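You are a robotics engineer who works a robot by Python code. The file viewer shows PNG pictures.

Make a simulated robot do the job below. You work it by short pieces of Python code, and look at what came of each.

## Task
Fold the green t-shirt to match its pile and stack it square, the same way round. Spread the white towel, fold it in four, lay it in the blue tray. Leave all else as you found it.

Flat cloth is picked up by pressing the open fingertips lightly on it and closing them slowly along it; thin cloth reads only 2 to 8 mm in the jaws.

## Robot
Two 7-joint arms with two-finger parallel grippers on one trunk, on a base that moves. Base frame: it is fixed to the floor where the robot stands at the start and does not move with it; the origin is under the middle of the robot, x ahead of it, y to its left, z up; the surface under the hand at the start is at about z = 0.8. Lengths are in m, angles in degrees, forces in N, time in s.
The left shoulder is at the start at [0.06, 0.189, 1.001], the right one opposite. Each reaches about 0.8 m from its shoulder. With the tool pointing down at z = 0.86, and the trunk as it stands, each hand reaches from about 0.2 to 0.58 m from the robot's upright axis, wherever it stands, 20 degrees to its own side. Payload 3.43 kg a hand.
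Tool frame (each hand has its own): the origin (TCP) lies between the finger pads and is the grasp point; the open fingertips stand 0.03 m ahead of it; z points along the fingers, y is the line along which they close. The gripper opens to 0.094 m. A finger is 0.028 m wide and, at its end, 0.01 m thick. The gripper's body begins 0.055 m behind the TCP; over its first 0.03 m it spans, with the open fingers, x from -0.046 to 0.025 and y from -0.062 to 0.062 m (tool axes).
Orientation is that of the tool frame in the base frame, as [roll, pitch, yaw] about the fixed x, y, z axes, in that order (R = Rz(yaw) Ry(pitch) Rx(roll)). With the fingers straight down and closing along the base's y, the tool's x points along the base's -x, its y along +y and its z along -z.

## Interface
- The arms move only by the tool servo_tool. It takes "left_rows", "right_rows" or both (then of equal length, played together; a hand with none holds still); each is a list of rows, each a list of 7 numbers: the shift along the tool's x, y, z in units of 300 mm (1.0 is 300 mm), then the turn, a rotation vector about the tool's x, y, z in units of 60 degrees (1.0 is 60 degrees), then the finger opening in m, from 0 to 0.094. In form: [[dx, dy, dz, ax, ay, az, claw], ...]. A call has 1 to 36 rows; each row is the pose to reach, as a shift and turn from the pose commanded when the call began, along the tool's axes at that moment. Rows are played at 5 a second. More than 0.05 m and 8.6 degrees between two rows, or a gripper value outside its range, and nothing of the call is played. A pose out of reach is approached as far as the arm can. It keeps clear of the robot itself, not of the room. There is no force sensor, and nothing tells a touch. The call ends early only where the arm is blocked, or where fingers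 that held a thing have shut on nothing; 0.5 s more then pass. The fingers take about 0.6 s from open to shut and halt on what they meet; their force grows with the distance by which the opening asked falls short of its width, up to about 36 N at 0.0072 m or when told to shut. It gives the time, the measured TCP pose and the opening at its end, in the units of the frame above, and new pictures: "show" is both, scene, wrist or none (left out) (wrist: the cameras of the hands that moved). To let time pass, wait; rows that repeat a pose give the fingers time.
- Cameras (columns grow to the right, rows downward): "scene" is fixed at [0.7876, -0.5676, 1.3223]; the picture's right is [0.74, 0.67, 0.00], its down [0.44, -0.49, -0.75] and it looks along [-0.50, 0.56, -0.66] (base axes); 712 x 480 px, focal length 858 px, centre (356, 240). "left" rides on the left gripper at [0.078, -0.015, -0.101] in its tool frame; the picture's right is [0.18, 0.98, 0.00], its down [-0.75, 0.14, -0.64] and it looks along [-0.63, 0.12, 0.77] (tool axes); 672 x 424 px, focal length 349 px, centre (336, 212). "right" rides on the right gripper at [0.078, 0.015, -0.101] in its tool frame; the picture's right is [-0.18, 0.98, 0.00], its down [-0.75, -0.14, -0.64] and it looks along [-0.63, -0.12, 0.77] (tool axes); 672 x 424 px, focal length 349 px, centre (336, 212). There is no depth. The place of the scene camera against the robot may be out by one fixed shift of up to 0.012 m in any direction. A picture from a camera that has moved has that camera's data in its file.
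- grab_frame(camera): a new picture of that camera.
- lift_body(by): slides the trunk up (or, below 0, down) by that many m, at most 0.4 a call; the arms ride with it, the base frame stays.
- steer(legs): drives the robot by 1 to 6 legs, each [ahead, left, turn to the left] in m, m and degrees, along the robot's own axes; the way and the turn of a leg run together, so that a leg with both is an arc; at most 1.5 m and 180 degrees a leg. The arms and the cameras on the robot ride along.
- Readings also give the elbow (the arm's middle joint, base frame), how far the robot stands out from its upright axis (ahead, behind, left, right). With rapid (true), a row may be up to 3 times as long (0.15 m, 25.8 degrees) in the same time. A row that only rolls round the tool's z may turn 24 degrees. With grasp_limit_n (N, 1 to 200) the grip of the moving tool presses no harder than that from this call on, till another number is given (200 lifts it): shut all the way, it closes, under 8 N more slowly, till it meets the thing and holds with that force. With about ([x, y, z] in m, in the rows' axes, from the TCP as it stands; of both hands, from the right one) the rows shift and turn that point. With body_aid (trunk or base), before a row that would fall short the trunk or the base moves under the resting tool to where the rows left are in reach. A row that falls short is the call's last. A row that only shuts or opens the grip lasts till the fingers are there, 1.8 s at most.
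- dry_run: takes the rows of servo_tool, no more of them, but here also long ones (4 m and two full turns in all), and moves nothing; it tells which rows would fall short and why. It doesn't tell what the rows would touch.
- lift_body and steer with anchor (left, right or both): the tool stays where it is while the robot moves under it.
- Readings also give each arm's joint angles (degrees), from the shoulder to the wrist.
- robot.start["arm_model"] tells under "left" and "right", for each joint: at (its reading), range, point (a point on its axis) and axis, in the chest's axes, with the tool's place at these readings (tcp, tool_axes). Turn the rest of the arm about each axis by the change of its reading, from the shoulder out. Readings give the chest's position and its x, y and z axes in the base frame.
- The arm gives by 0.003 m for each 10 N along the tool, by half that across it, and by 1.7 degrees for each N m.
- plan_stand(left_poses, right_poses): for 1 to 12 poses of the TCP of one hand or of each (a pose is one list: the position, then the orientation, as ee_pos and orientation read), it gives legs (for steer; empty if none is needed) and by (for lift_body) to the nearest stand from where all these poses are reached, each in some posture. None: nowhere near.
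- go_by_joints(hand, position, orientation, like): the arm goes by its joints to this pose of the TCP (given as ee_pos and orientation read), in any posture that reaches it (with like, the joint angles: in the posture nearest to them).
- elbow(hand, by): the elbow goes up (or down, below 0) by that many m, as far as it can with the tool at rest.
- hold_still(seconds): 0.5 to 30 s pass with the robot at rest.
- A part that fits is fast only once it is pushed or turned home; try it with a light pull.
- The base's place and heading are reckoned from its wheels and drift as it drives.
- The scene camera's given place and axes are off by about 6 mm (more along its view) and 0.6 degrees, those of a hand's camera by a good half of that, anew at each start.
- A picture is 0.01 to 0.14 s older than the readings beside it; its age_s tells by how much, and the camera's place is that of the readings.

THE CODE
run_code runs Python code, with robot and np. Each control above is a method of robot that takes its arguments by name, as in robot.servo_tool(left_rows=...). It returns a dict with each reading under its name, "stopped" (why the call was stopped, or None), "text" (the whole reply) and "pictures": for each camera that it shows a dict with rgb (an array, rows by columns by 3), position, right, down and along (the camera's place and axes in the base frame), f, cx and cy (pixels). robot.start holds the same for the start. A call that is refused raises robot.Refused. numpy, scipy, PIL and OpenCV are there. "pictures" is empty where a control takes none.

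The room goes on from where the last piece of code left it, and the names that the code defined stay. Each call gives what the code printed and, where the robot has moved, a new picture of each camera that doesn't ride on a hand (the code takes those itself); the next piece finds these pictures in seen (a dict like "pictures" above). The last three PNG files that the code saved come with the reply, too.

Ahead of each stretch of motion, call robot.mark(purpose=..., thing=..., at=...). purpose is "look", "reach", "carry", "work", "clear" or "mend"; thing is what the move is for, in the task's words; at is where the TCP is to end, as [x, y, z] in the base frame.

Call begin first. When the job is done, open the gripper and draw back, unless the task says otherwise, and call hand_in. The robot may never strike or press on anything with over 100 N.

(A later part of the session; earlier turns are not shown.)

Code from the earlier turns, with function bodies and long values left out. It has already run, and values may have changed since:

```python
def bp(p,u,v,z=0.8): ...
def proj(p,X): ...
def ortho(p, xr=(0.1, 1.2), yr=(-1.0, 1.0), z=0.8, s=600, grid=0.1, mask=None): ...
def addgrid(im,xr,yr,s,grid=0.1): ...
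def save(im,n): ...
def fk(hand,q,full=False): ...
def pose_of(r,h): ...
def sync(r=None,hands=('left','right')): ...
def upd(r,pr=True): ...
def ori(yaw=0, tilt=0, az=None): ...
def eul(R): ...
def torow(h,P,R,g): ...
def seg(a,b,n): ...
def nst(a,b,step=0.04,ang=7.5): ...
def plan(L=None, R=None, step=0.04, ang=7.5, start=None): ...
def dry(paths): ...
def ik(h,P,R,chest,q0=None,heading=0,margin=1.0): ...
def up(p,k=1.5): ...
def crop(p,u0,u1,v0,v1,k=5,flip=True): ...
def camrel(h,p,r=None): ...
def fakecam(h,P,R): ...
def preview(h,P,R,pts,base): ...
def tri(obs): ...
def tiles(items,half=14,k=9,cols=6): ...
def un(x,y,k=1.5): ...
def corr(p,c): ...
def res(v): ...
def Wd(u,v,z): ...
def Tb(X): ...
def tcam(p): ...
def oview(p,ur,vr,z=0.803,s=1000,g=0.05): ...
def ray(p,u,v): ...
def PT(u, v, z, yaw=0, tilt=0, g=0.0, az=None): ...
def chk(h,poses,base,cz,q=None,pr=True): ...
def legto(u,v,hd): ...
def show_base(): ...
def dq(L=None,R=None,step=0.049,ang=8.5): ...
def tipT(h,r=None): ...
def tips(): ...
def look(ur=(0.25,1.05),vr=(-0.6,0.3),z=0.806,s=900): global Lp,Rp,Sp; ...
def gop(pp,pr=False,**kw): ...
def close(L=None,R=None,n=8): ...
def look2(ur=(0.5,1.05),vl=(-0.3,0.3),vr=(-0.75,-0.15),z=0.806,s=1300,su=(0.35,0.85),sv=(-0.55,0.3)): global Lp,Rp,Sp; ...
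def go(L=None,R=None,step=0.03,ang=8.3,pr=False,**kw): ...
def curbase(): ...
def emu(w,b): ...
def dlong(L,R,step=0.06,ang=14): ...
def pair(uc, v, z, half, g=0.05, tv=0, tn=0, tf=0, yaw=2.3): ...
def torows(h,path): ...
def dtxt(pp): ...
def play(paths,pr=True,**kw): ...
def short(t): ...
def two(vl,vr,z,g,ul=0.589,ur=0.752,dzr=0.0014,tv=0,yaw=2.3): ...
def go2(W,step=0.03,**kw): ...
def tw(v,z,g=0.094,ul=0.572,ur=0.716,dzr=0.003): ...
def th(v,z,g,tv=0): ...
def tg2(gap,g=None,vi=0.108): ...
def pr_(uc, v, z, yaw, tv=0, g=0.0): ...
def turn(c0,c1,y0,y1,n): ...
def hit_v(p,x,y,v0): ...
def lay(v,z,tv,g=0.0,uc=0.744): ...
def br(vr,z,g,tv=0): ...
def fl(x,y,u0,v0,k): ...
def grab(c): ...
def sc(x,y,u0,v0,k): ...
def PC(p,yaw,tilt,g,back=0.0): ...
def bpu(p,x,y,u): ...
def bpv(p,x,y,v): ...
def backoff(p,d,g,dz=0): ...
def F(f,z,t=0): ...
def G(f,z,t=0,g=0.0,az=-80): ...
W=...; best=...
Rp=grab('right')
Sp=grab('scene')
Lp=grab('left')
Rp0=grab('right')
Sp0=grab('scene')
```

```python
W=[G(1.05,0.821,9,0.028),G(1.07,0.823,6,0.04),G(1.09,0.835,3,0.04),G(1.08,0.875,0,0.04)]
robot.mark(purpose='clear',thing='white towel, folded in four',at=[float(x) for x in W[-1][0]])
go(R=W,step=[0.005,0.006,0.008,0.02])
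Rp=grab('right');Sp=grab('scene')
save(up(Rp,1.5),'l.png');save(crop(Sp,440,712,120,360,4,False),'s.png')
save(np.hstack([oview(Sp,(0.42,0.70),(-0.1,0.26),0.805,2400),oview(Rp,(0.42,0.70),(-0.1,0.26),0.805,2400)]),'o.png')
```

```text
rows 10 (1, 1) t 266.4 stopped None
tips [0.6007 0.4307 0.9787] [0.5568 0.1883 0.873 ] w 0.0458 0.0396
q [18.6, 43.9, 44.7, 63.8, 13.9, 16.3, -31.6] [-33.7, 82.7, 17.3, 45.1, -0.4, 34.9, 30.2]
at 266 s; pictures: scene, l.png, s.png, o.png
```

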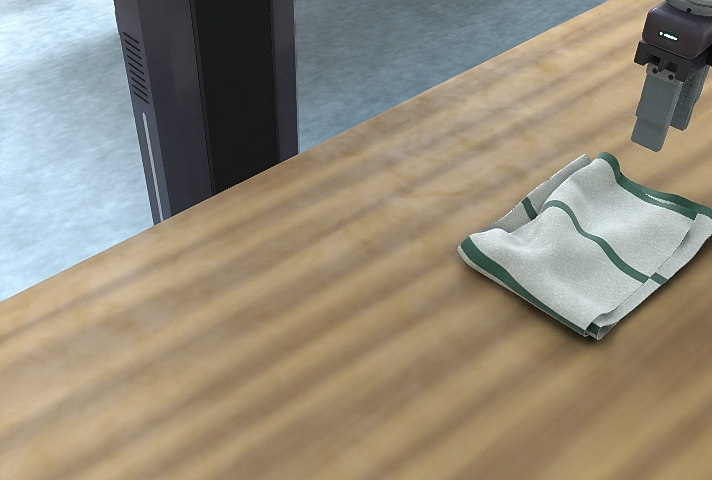

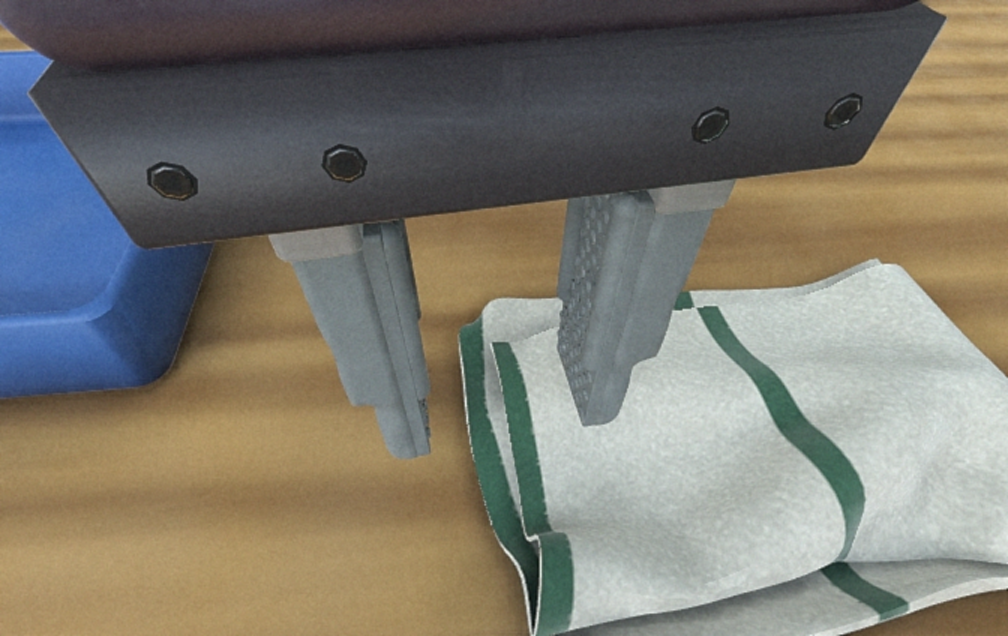

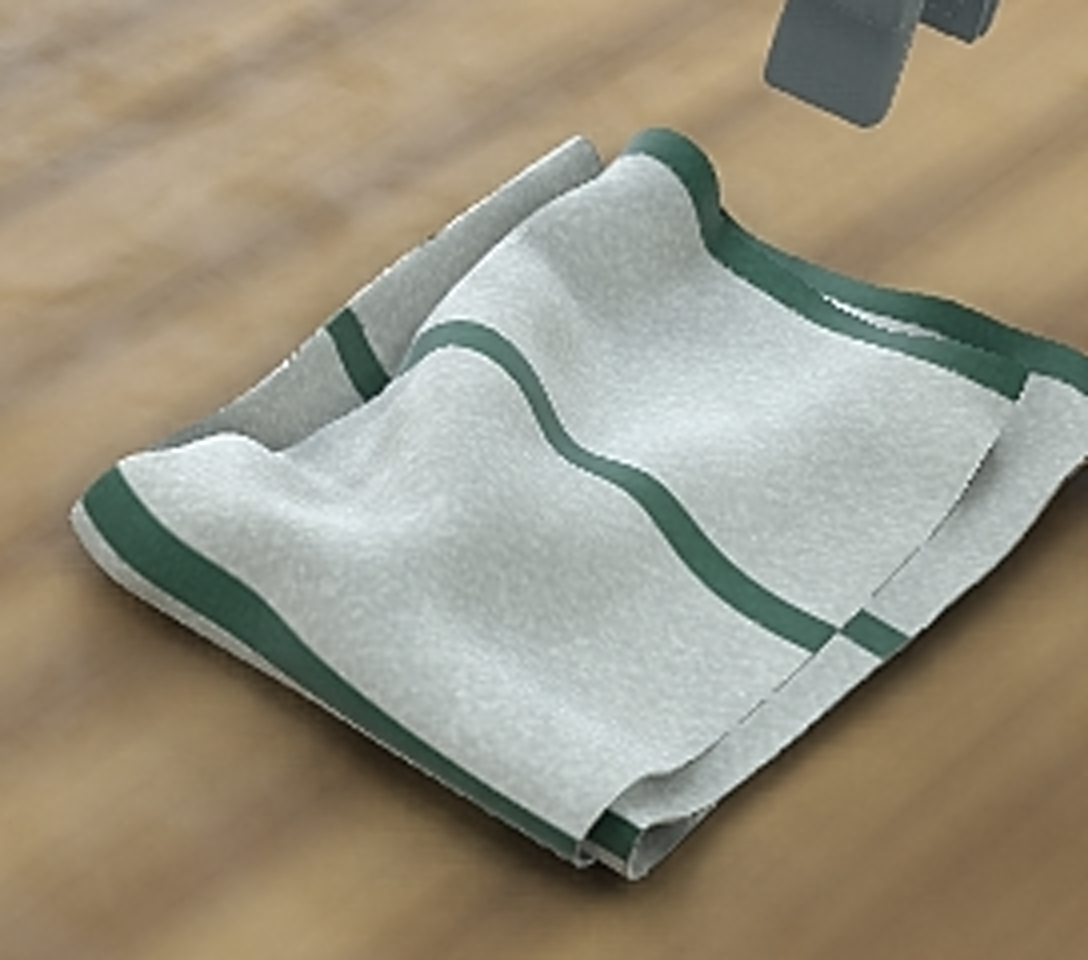

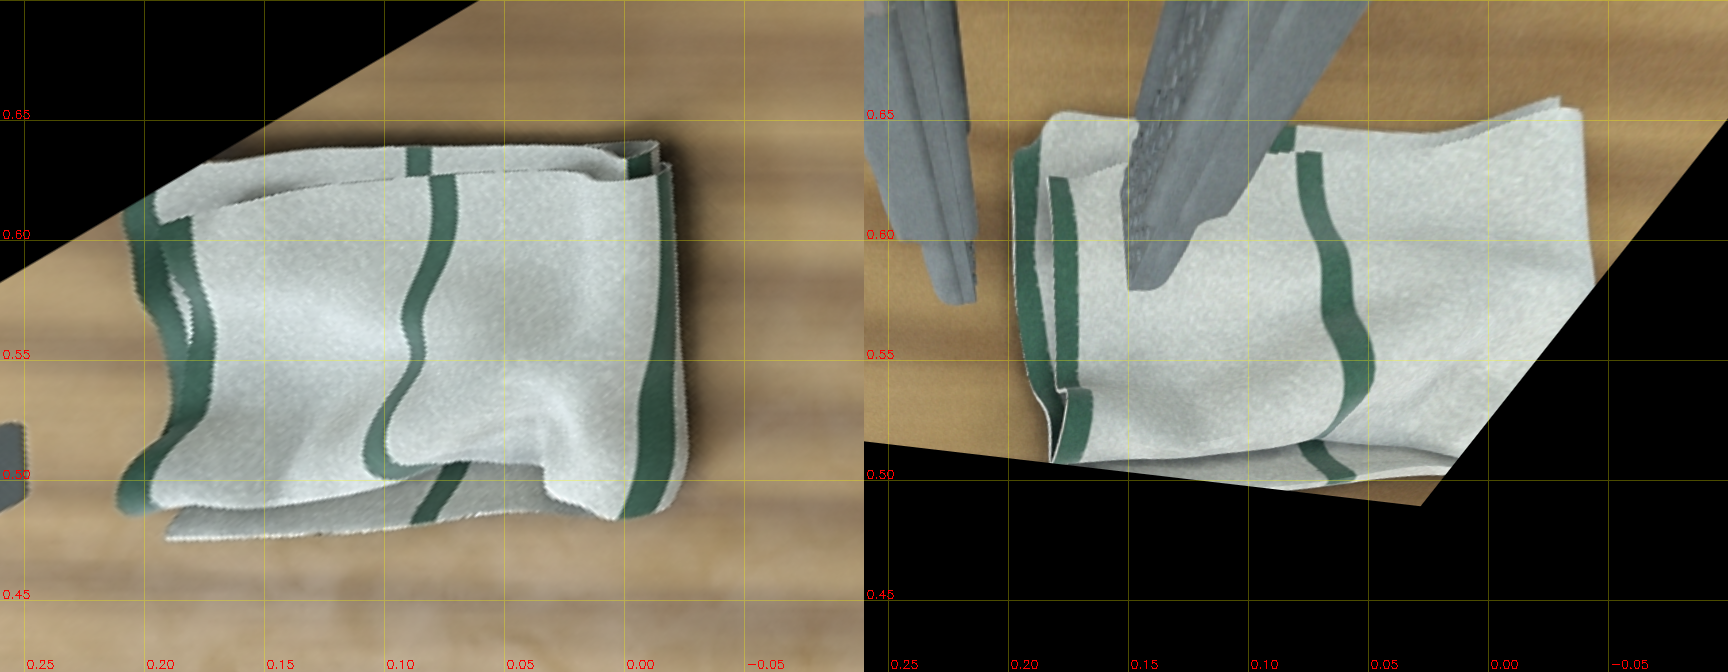

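```python
for nm,a,b in(('crease far',(889,266),(588,857)),('top corner far',(492,342),(1027,375)),('stripe far',(708,307),(825,637)),('stripe hump',(858,490),(465,328))):
    X,e=tri([(Rp,*fl(a[0],a[1],0,0,1.5)),(Sp,*sc(b[0],b[1],440,120,4))]); print(nm,Tb(X).round(4),e)
for b in[(0.207,0.104,0.4,1.35),(0.22,0.13,0.4,1.35)]:
    print(b)
    P=[PT(0.57,-0.015,0.88,3,0,0.055),PT(0.57,-0.015,0.80,3,6,0.055,az=93),PT(0.57,0.05,0.95,3,0),PT(0.59,0.15,1.1,2,0),PT(0.70,0.42,1.11,0,0),PT(0.728,0.60,1.08,0,0),PT(0.728,0.59,1.03,0,5,az=90),PT(0.728,0.48,0.93,0,15,az=90),PT(0.728,0.39,0.825,0,20,az=90)]
    chk('left',P,b[:3],b[3],q=[-30,70,20,70,0,20,40])
```

```text
crease far [ 0.6393 -0.0224  0.8156] [array([-5.9, -4.1]), array([6.2, 0.7])]
top corner far [0.6138 0.1813 0.8165] [array([-4.1, -4.6]), array([ 4.5, -1.2])]
stripe far [0.6299 0.0752 0.8089] [array([-3.2, -3.1]), array([ 3.8, -0.2])]
stripe hump [0.5286 0.0713 0.8352] [array([-5.5, -4.5]), array([3. , 0.8])]
(0.207, 0.104, 0.4, 1.35)
left [ 0.57  -0.015  0.91 ] err 0.0 0.0 [-46.  73.  19.  68.   0.  20.  48.]
left [ 0.57  -0.018  0.83 ] err 0.0 0.0 [-48.  95.  11.  48.  -7.  31.  57.]
left [0.57 0.05 0.98] err 0.0 0.0 [-39.  56.  22.  89.   0.  14.  42.]
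left [0.59 0.15 1.13] err 0.0 0.0 [-24.  29.  19. 109.  -0.  23.  26.]
left [0.7  0.42 1.14] err 0.0 0.0 [ 16.  43.  10.  88.  -0.  39. -16.]
left [0.728 0.6   1.11 ] err 1.5 1.1 [ 33.  74. -12.  64.  -0.  54. -33.]
left [0.728 0.587 1.06 ] err 0.0 0.0 [ 30.  77. -10.  65.  -6.  46. -27.]
left [0.728 0.472 0.959] err 0.0 0.0 [ 15.  79.   1.  71. -31.  29.  12.]
left [0.728 0.38  0.853] err 0.0 0.0 [  2.  98.   1.  54. -39.  33.  32.]
(0.22, 0.13, 0.4, 1.35)
left [ 0.57  -0.015  0.91 ] err 0.0 0.0 [-49.  74.  18.  65.   0.  22.  52.]
left [ 0.57  -0.018  0.83 ] err 0.0 0.0 [-51.  98.   8.  44.  -6.  35.  59.]
left [0.57 0.05 0.98] err 0.0 0.0 [-43.  57.  20.  88.   0.  15.  46.]
left [0.59 0.15 1.13] err 0.0 0.0 [-29.  30.  17. 110.   0.  23.  31.]
left [0.7  0.42 1.14] err 0.0 0.0 [ 13.  40.  11.  93.  -0.  36. -13.]
left [0.728 0.6   1.11 ] err 0.0 0.0 [ 31.  63.   2.  65.  -0.  51. -32.]
left [0.728 0.587 1.06 ] err 0.0 0.0 [ 29.  65.   5.  67.  -7.  41. -24.]
left [0.728 0.472 0.959] err 0.0 0.0 [ 12.  68.  21.  64. -33.  28.  17.]
left [0.728 0.38  0.853] err 0.0 0.0 [ -2.  89.  18.  47. -39.  33.  36.]
at 266 s; pictures: none, as the robot has not moved
```

```python
robot.mark(purpose='reach',thing='crease of the folded white towel',at=[float(x) for x in PT(0.57,-0.012,0.87,3,0)[0]])
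leg=legto(0.22,0.104,0.4); print(leg)
r=upd(robot.steer(legs=[leg]),False); sync(); print(r['stopped']); show_base(); tips()
Lt=grab('left'); save(oview(Lt,(0.58,0.90),(0.27,0.70),0.853,2000,0.05),'t.png')
Rs=[PT(0.64,0.03,0.93,2,0,0.04),PT(0.56,-0.2,0.96,0,0,0.04),PT(0.52,-0.33,0.97,0,0,0.04)]
Ls=[PT(0.69,0.32,0.97,1,8,0.05),PT(0.62,0.14,0.93,2,3,0.055),PT(0.572,-0.010,0.87,3,0,0.06)]
go(L=Ls,R=Rs,step=0.045)
Lp=grab('left');Sp=grab('scene')
save(up(Lp,1.5),'l.png')
save(np.hstack([oview(Sp,(0.42,0.70),(-0.1,0.26),0.805,2400),oview(Lp,(0.42,0.70),(-0.1,0.26),0.812,2400)]),'o.png')
```

```text
[0.13312514257788294, -0.0009099749876026337, 0.0]
None
base in table axes [0.217 0.099 0.   ] 0.10000000000000053
tips [0.7331 0.4305 0.9791] [0.6898 0.1874 0.8729] w 0.0458 0.0396
rows 14 (1, 1) t 273.0 stopped None
tips [ 0.5724 -0.0102  0.8697] [ 0.5193 -0.3303  0.9696] w 0.0608 0.0396
q [-45.9, 65.0, 39.5, 54.2, -0.6, 21.4, 49.3] [45.5, 41.5, 36.6, 93.7, 0.2, 8.2, -45.4]
at 273 s; pictures: scene, t.png, l.png, o.png
```

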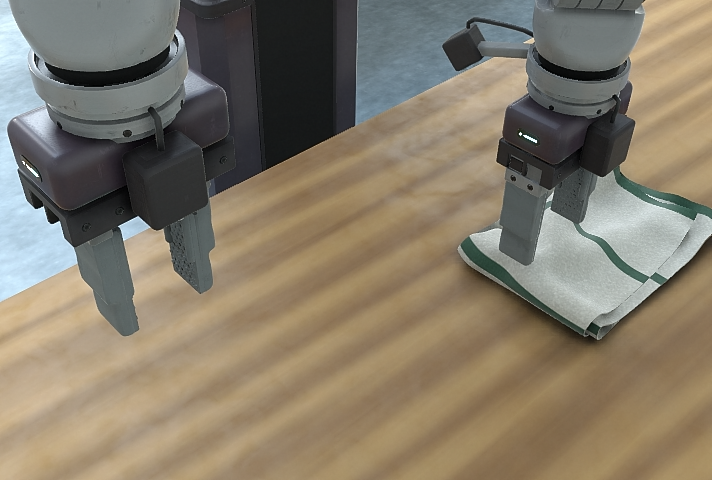

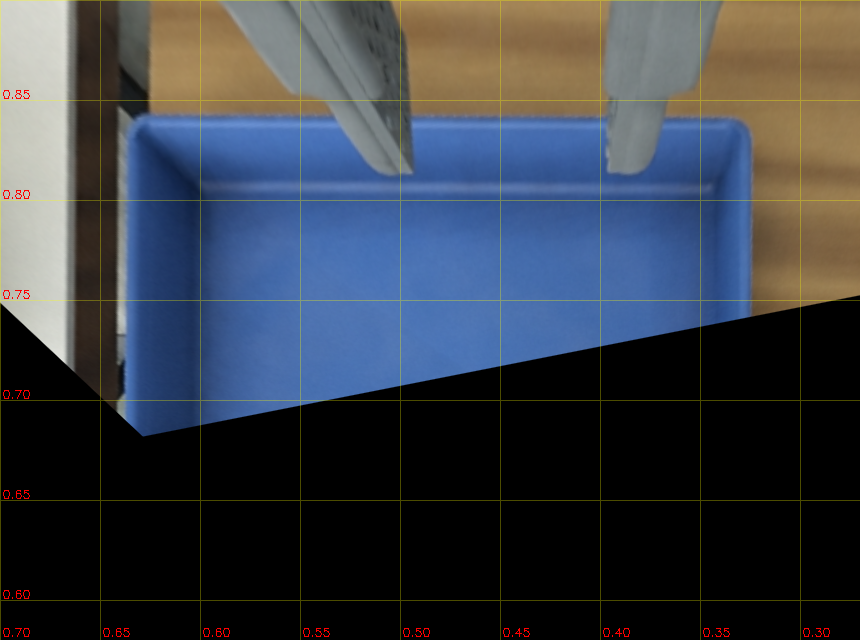

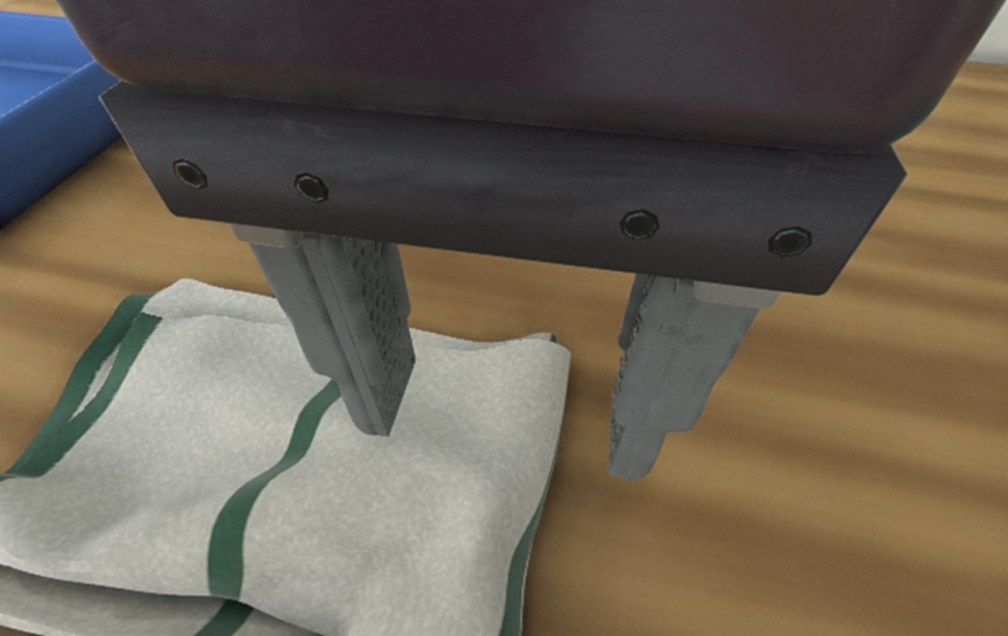

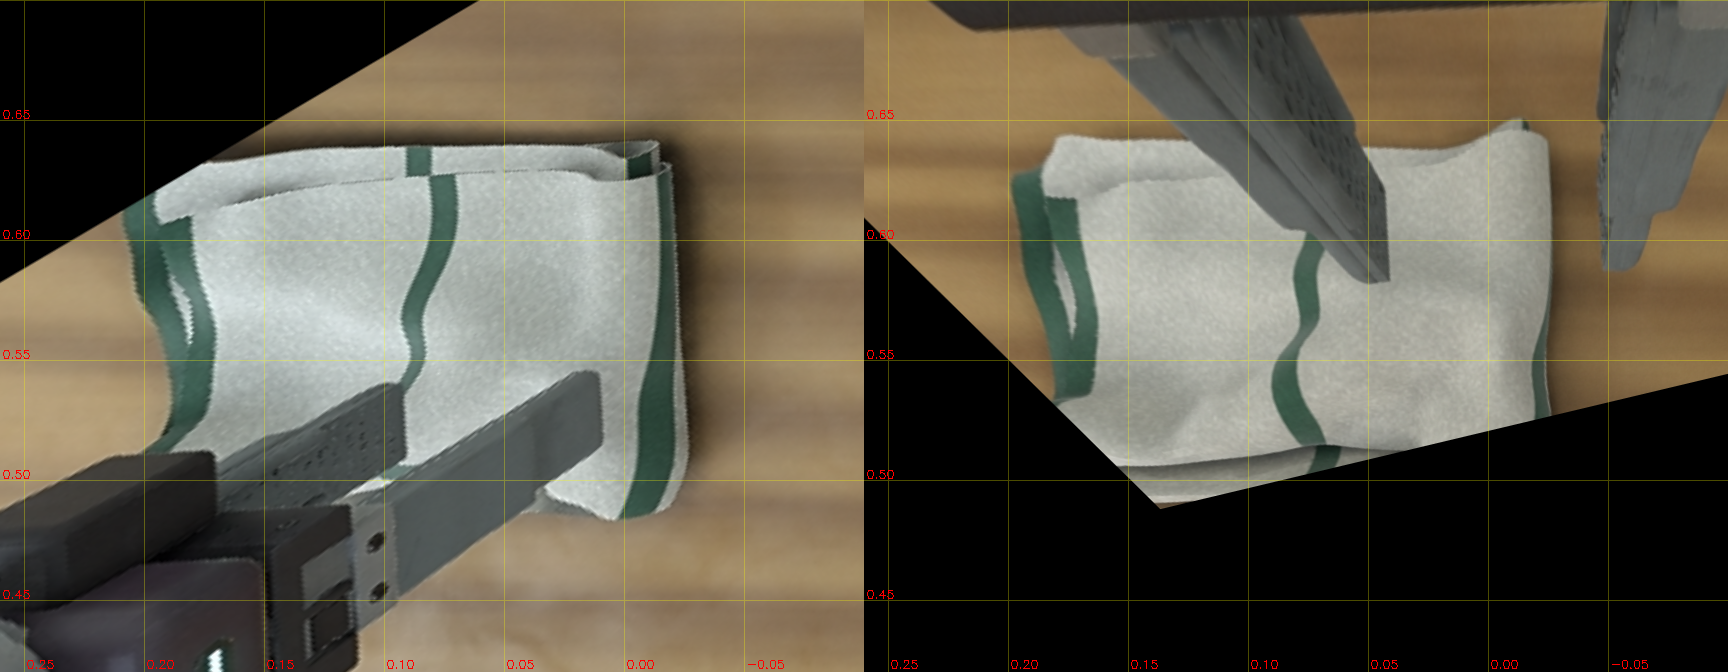

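```python
L0=PT(0.569,-0.010,0.8025,1,7,0.056,az=91)
robot.mark(purpose='reach',thing='crease of the folded white towel',at=[float(x) for x in L0[0]])
ok=go(L=[PT(0.569,-0.011,0.835,1,6,0.056,az=91),L0],step=[0.02,0.009])
Lp0=grab('left')
if ok: close(L=PT(0.569,0.014,0.8025,1,7,0.0,az=91),n=9)
Lp=grab('left');Sp=grab('scene')
save(np.hstack([crop(Lp0,180,480,170,424,2.6),crop(Lp,180,480,170,424,2.6)]),'l.png')
save(crop(Sp,440,712,120,360,4,False),'s.png')
```

```text
rows 6 (1, 1) t 274.6 stopped None
tips [ 0.5692 -0.0102  0.8019] [ 0.519  -0.3293  0.9701] w 0.0544 0.0396
q [-48.6, 85.5, 29.1, 39.2, -8.7, 31.6, 57.1] [45.5, 41.6, 36.6, 93.6, 0.2, 8.2, -45.4]
tips [0.5703 0.0129 0.8043] [ 0.5195 -0.3301  0.9696] w 0.01 0.0396
at 277 s; pictures: scene, l.png, s.png
```

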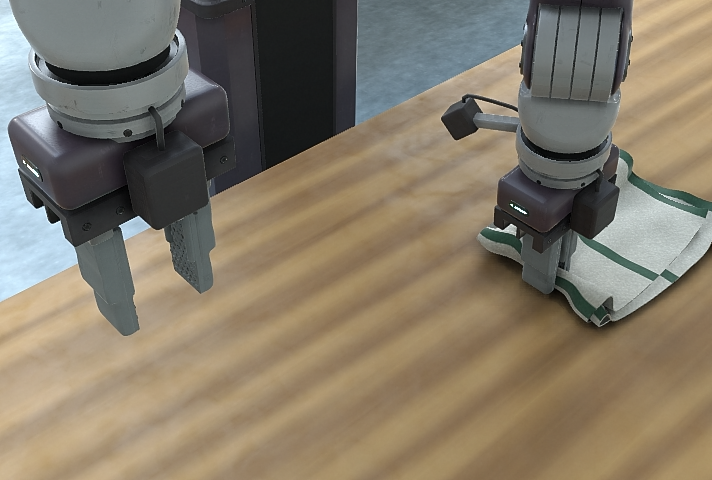

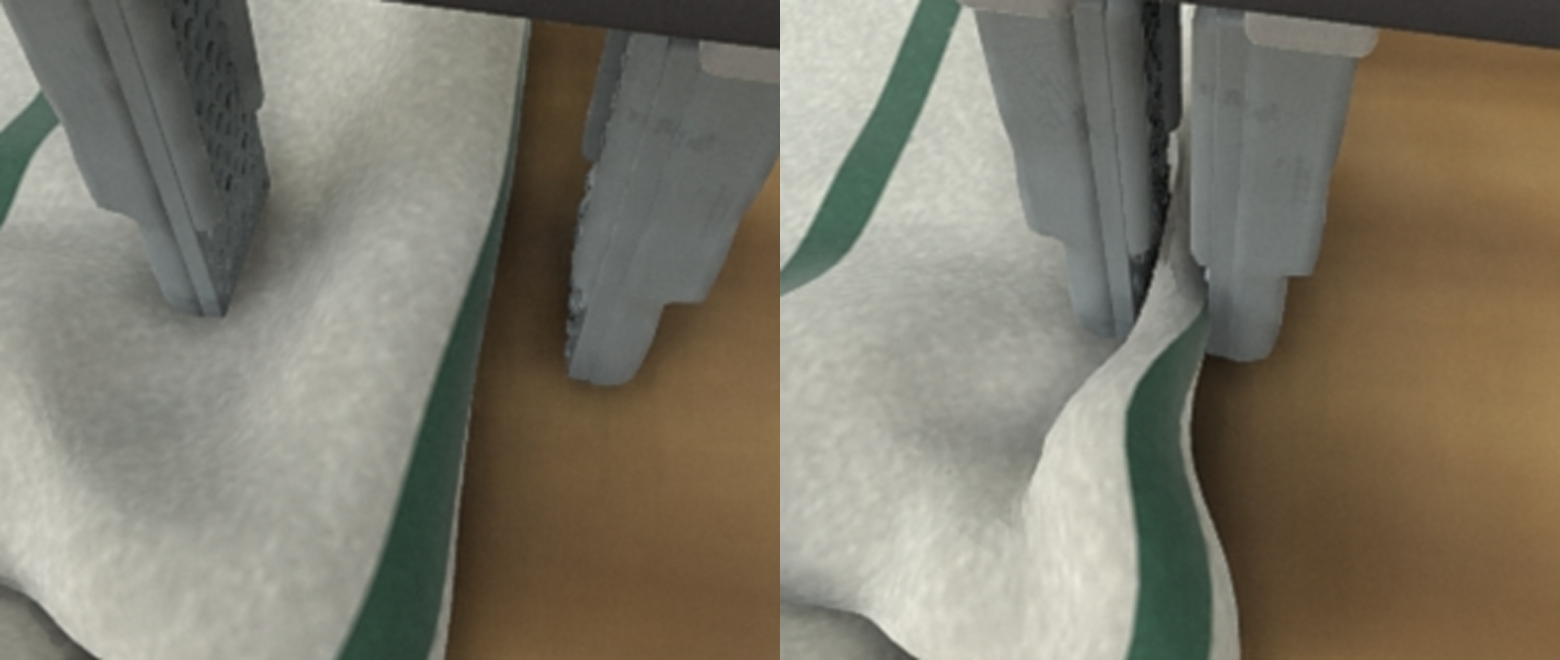

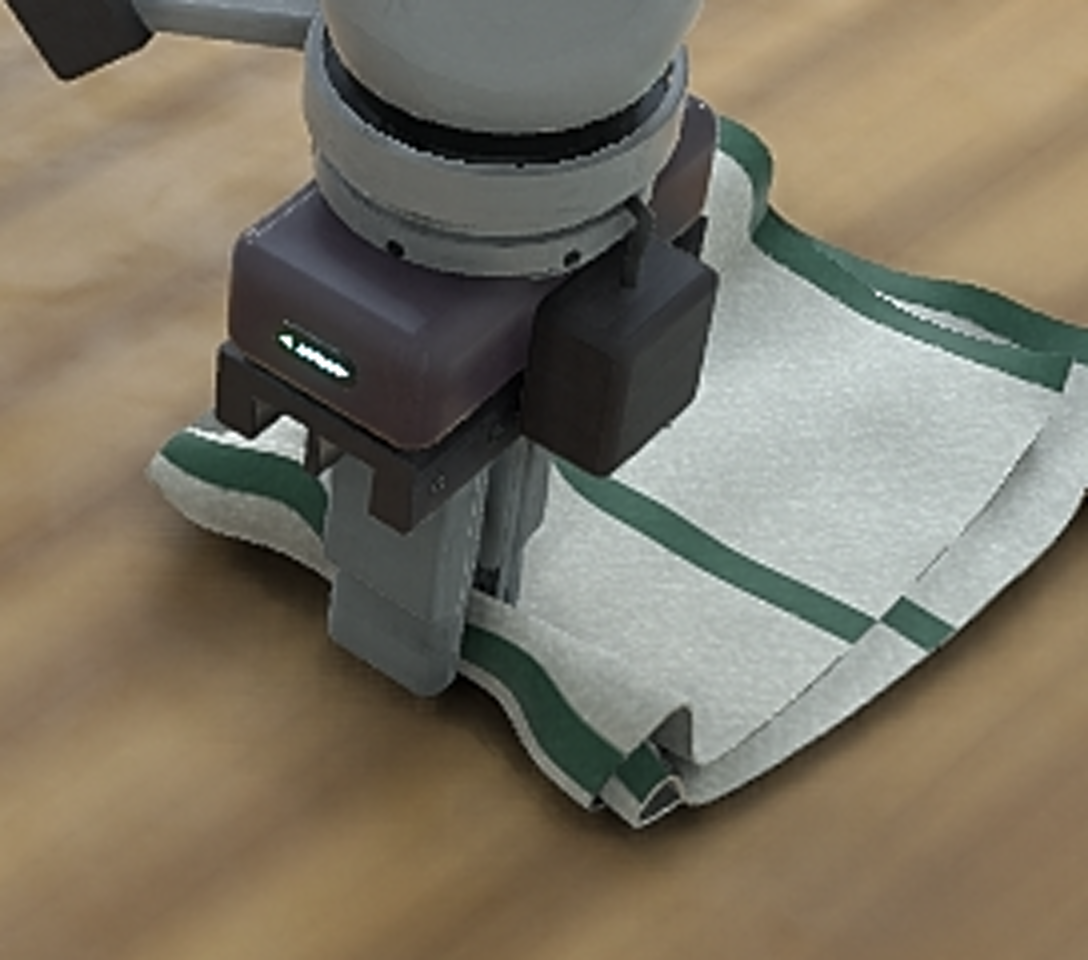

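```python
robot.mark(purpose='carry',thing='folded white towel to the blue tray',at=[float(x) for x in PT(0.728,0.39,0.825,0,15,az=90)[0]])
W=[PT(0.569,0.016,0.83,1,7,az=91),PT(0.569,0.035,0.885,1,6,az=91),PT(0.569,0.075,0.945,1,4,az=91)]
go(L=W,step=[0.011,0.02,0.025])
Lp=grab('left');Sp=grab('scene')
save(up(Lp,1.5),'l.png')
save(crop(Sp,440,712,40,320,4,False),'s.png')
```

```text
rows 9 (1, 1) t 279.1 stopped None
tips [0.5693 0.0744 0.9459] [ 0.5195 -0.3299  0.9697] w 0.004 0.0396
q [-38.6, 42.7, 47.5, 74.4, -9.3, 18.1, 48.2] [45.6, 41.6, 36.6, 93.6, 0.3, 8.3, -45.6]
at 279 s; pictures: scene, l.png, s.png
```

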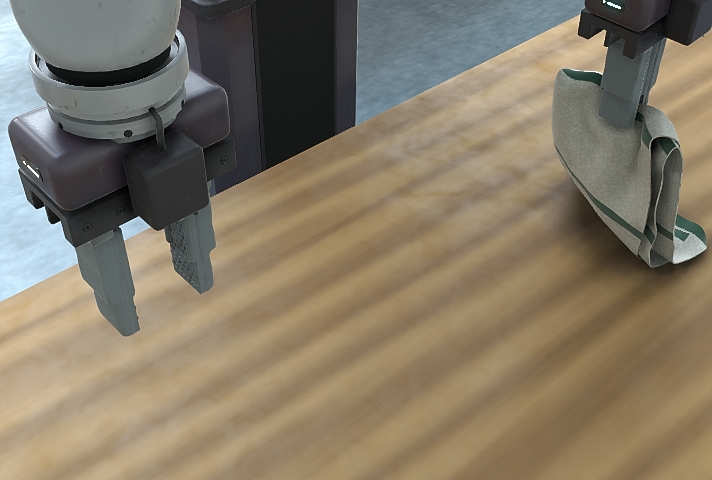

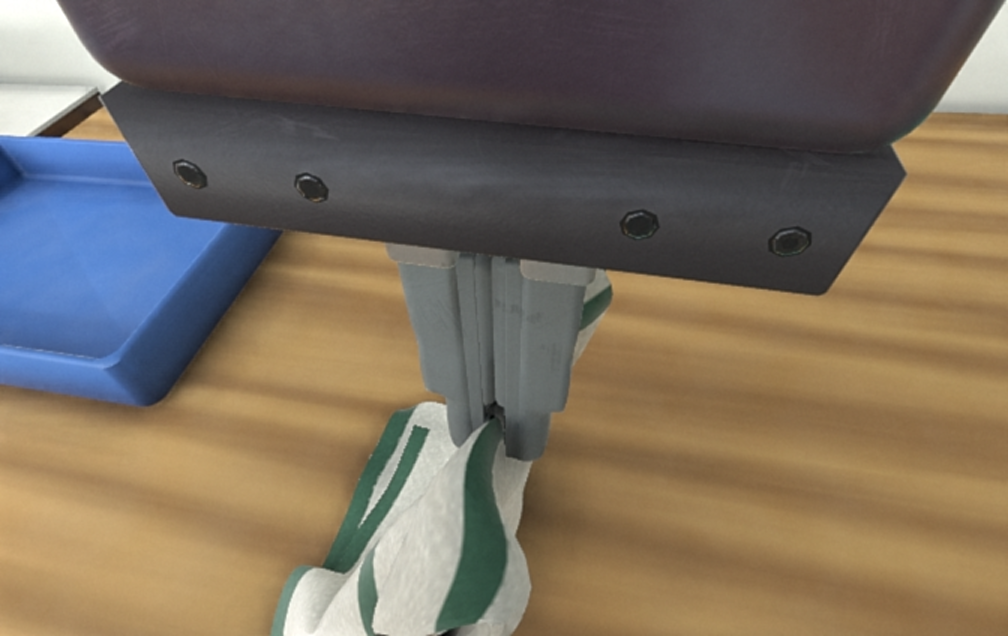

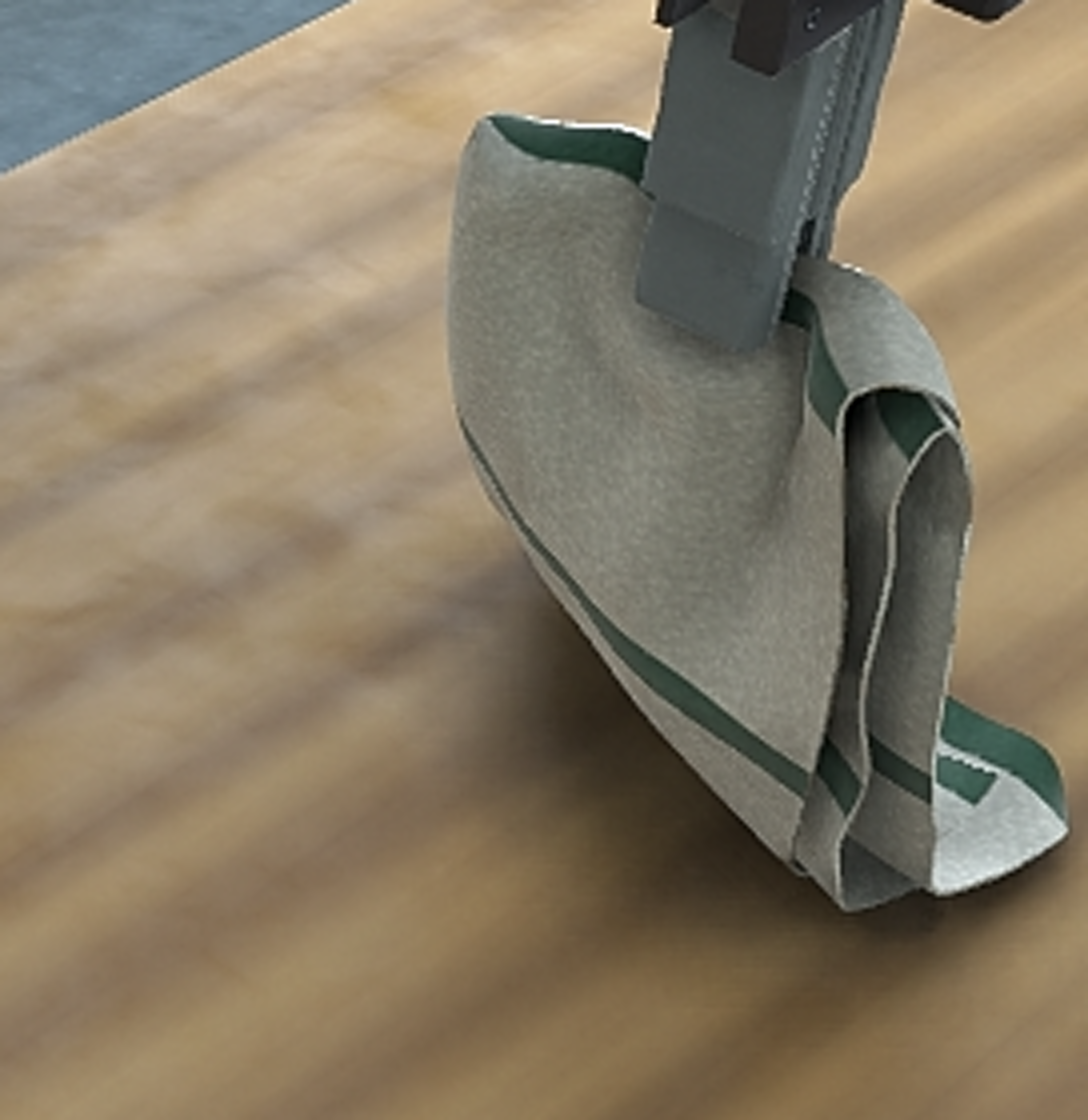

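```python
W=[PT(0.572,0.125,1.015,1,3,az=91),PT(0.60,0.19,1.08,1,2,az=91),PT(0.68,0.34,1.10,0,2,az=90),PT(0.725,0.50,1.09,0,4,az=90),PT(0.729,0.57,1.075,0,6,az=90),PT(0.729,0.588,1.05,0,7,az=90)]
go(L=W,step=[0.028,0.032,0.035,0.035,0.025,0.012])
Lp=grab('left');Rp=grab('right')
save(up(Lp,2),'l.png')
save(oview(Lp,(0.58,0.90),(0.27,0.70),0.853,2000,0.05),'t.png')
```

```text
rows 24 (1, 1) t 285.5 stopped None
tips [0.7291 0.5868 1.0504] [ 0.5198 -0.3291  0.9699] w 0.004 0.0396
q [30.5, 56.9, 21.6, 52.4, -8.4, 46.0, -24.9] [45.7, 41.6, 36.6, 93.6, 0.5, 8.2, -45.9]
at 286 s; pictures: scene, l.png, t.png
```

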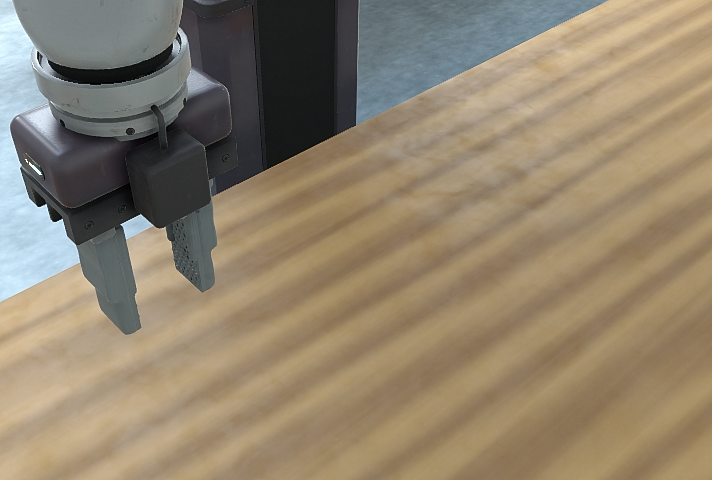

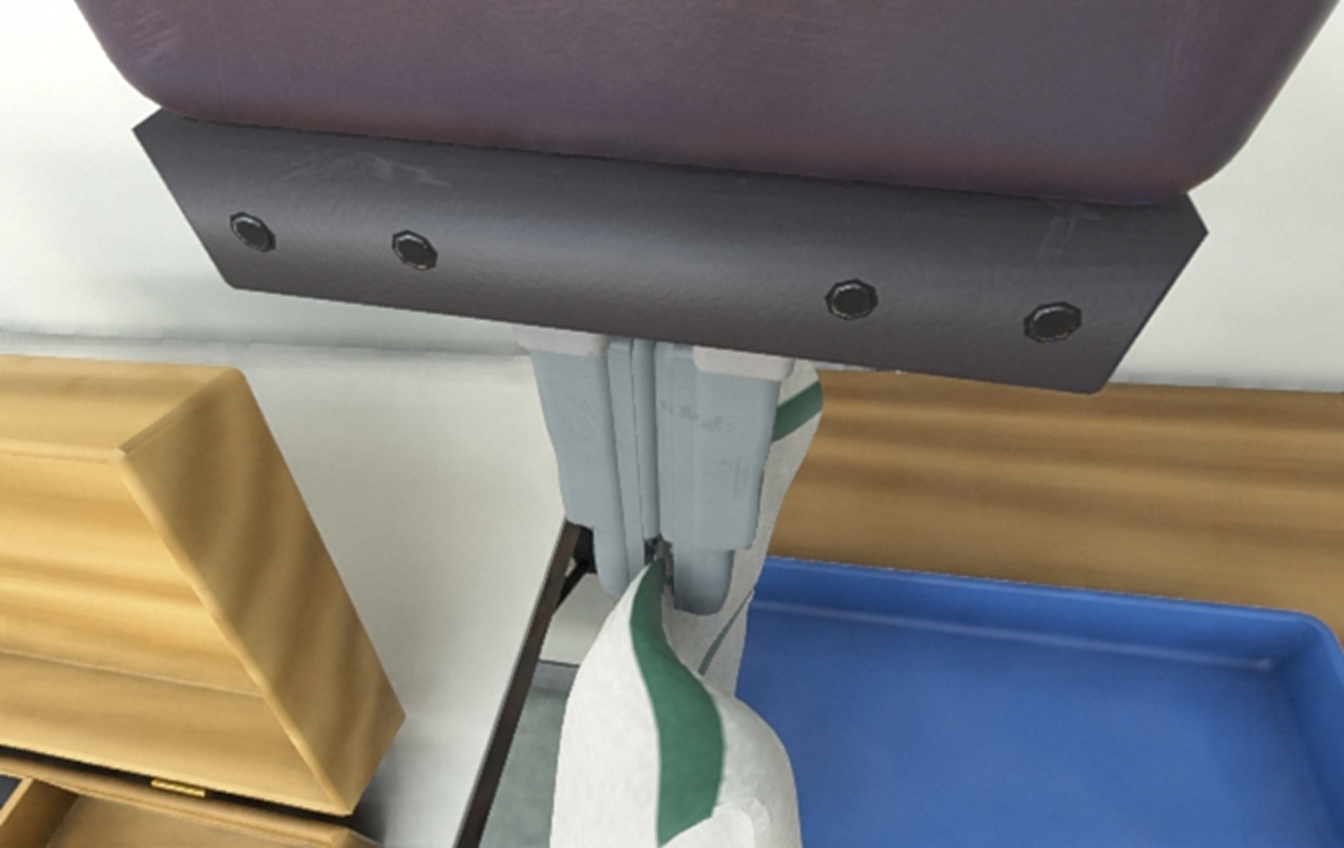

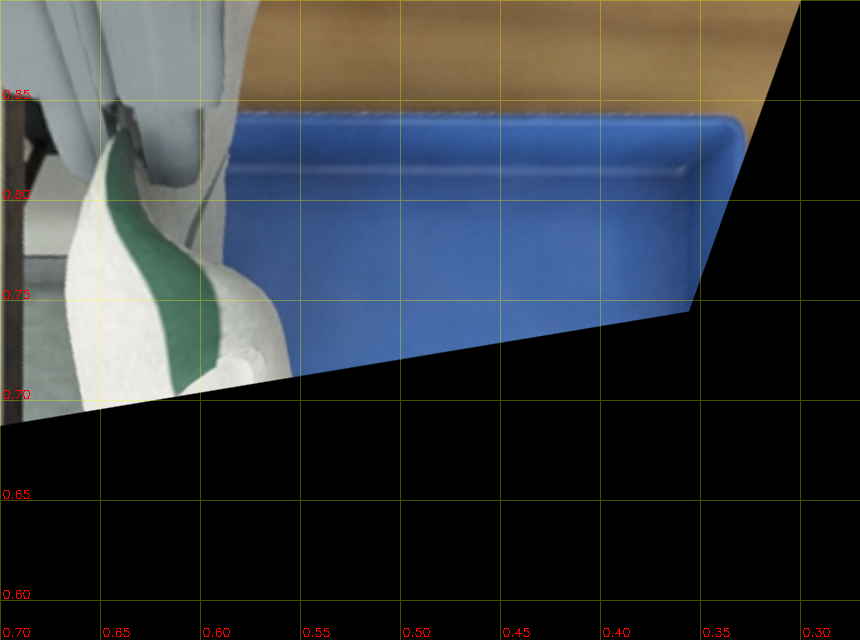

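```python
W=[PT(0.729,0.575,1.022,0,8,az=90),PT(0.729,0.54,0.978,0,11,az=90),PT(0.729,0.475,0.912,0,16,az=90),PT(0.729,0.425,0.862,0,20,az=90)]
go(L=W,step=[0.015,0.019,0.023,0.02])
Lp=grab('left')
save(up(Lp,2),'l.png')
save(oview(Lp,(0.58,0.90),(0.27,0.70),0.815,2000,0.05),'t.png')
```

```text
rows 16 (1, 1) t 292.5 stopped None
tips [0.7299 0.4244 0.8623] [ 0.5196 -0.3301  0.9696] w 0.004 0.0396
q [6.5, 75.4, 34.9, 40.5, -38.9, 32.7, 27.2] [45.7, 41.6, 36.6, 93.6, 0.5, 8.2, -46.0]
at 293 s; pictures: scene, l.png, t.png
```

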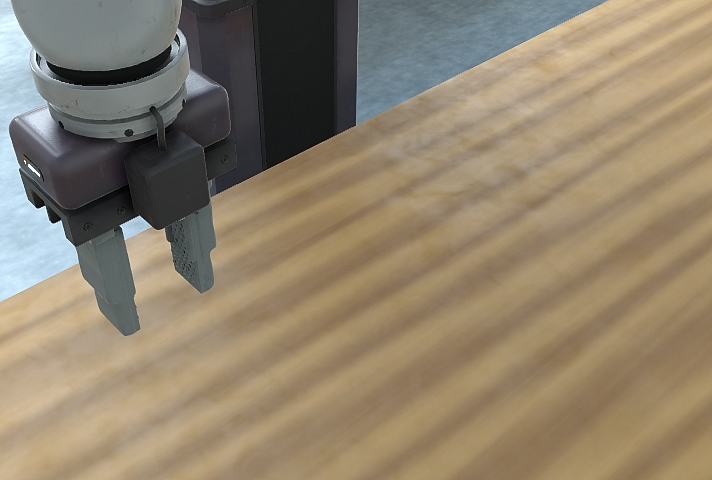

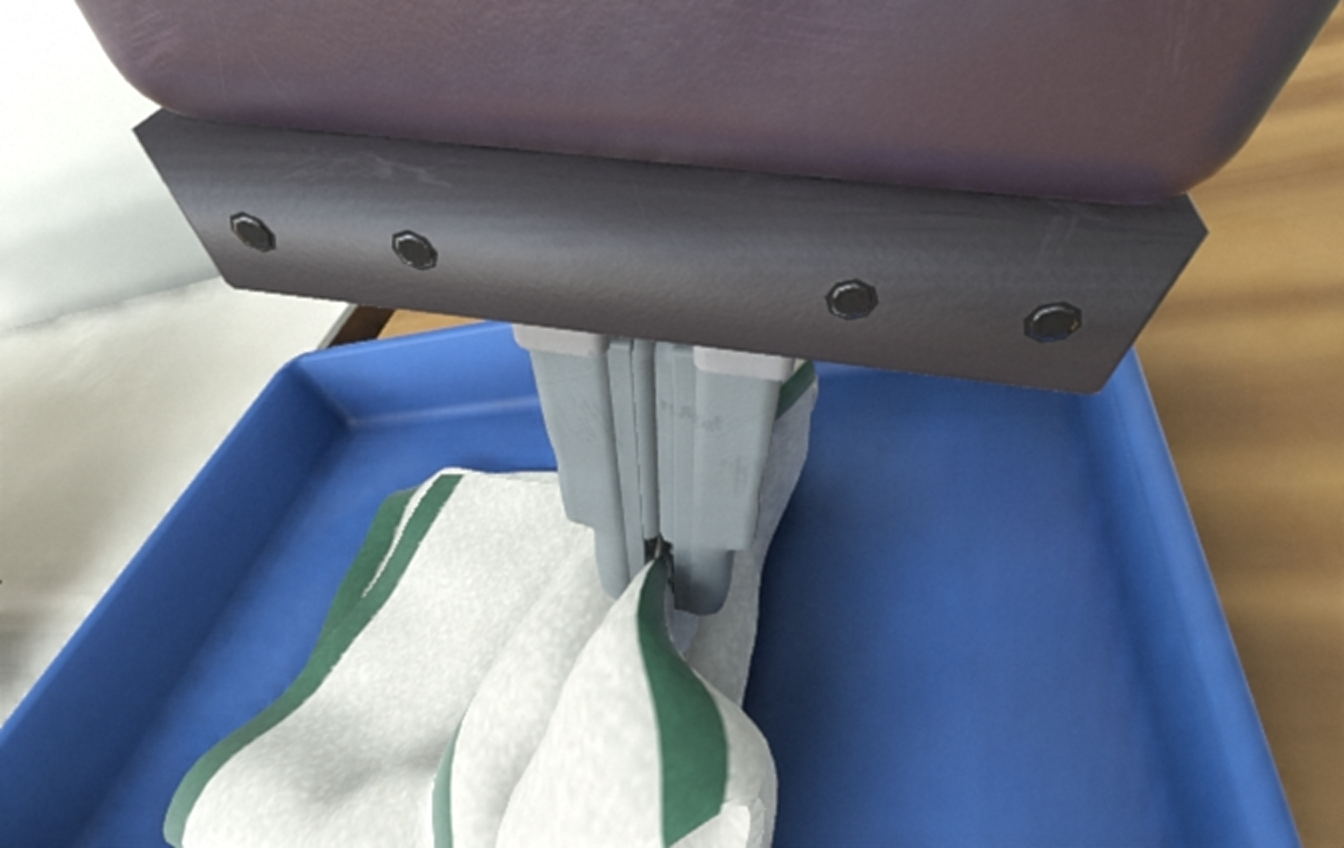

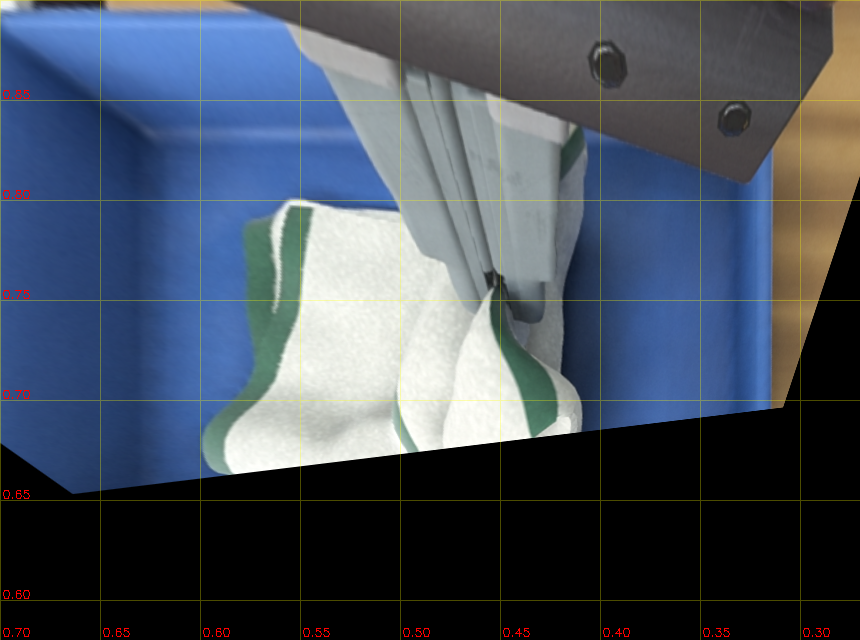

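```python
W=[PT(0.729,0.40,0.842,0,21,az=90),PT(0.729,0.385,0.828,0,21,az=90)]
ok=go(L=W,step=[0.014,0.008])
Lp0=grab('left')
if ok:
    W=[PT(0.729,0.384,0.831,0,20,0.022,az=90),PT(0.729,0.383,0.833,0,19,0.028,az=90),PT(0.729,0.376,0.86,0,17,0.03,az=90),PT(0.72,0.375,0.90,0,10,0.05,az=70),PT(0.68,0.43,0.97,0,8,0.08,az=0)]
    robot.mark(purpose='clear',thing='white towel in the blue tray',at=[float(x) for x in W[-1][0]])
    go(L=W,step=[0.002,0.004,0.012,0.025,0.035])
Lp=grab('left')
save(np.hstack([up(Lp0,1.2),up(Lp,1.2)]),'l.png')
save(oview(Lp,(0.58,0.90),(0.27,0.70),0.815,2600,0.05),'t.png')
```

```text
rows 6 (1, 1) t 294.1 stopped None
tips [0.7298 0.3844 0.828 ] [ 0.5196 -0.3302  0.9695] w 0.004 0.0396
q [1.1, 84.4, 31.1, 34.6, -37.7, 35.4, 31.0] [45.7, 41.6, 36.6, 93.6, 0.5, 8.2, -46.0]
rows 11 (1, 1) t 297.7 stopped None
tips [0.68   0.429  0.9705] [ 0.5194 -0.3297  0.9698] w 0.08 0.0396
q [20.4, 43.0, 40.8, 77.0, 14.0, 11.7, -33.9] [45.7, 41.6, 36.6, 93.6, 0.5, 8.3, -45.9]
at 298 s; pictures: scene, l.png, t.png
```

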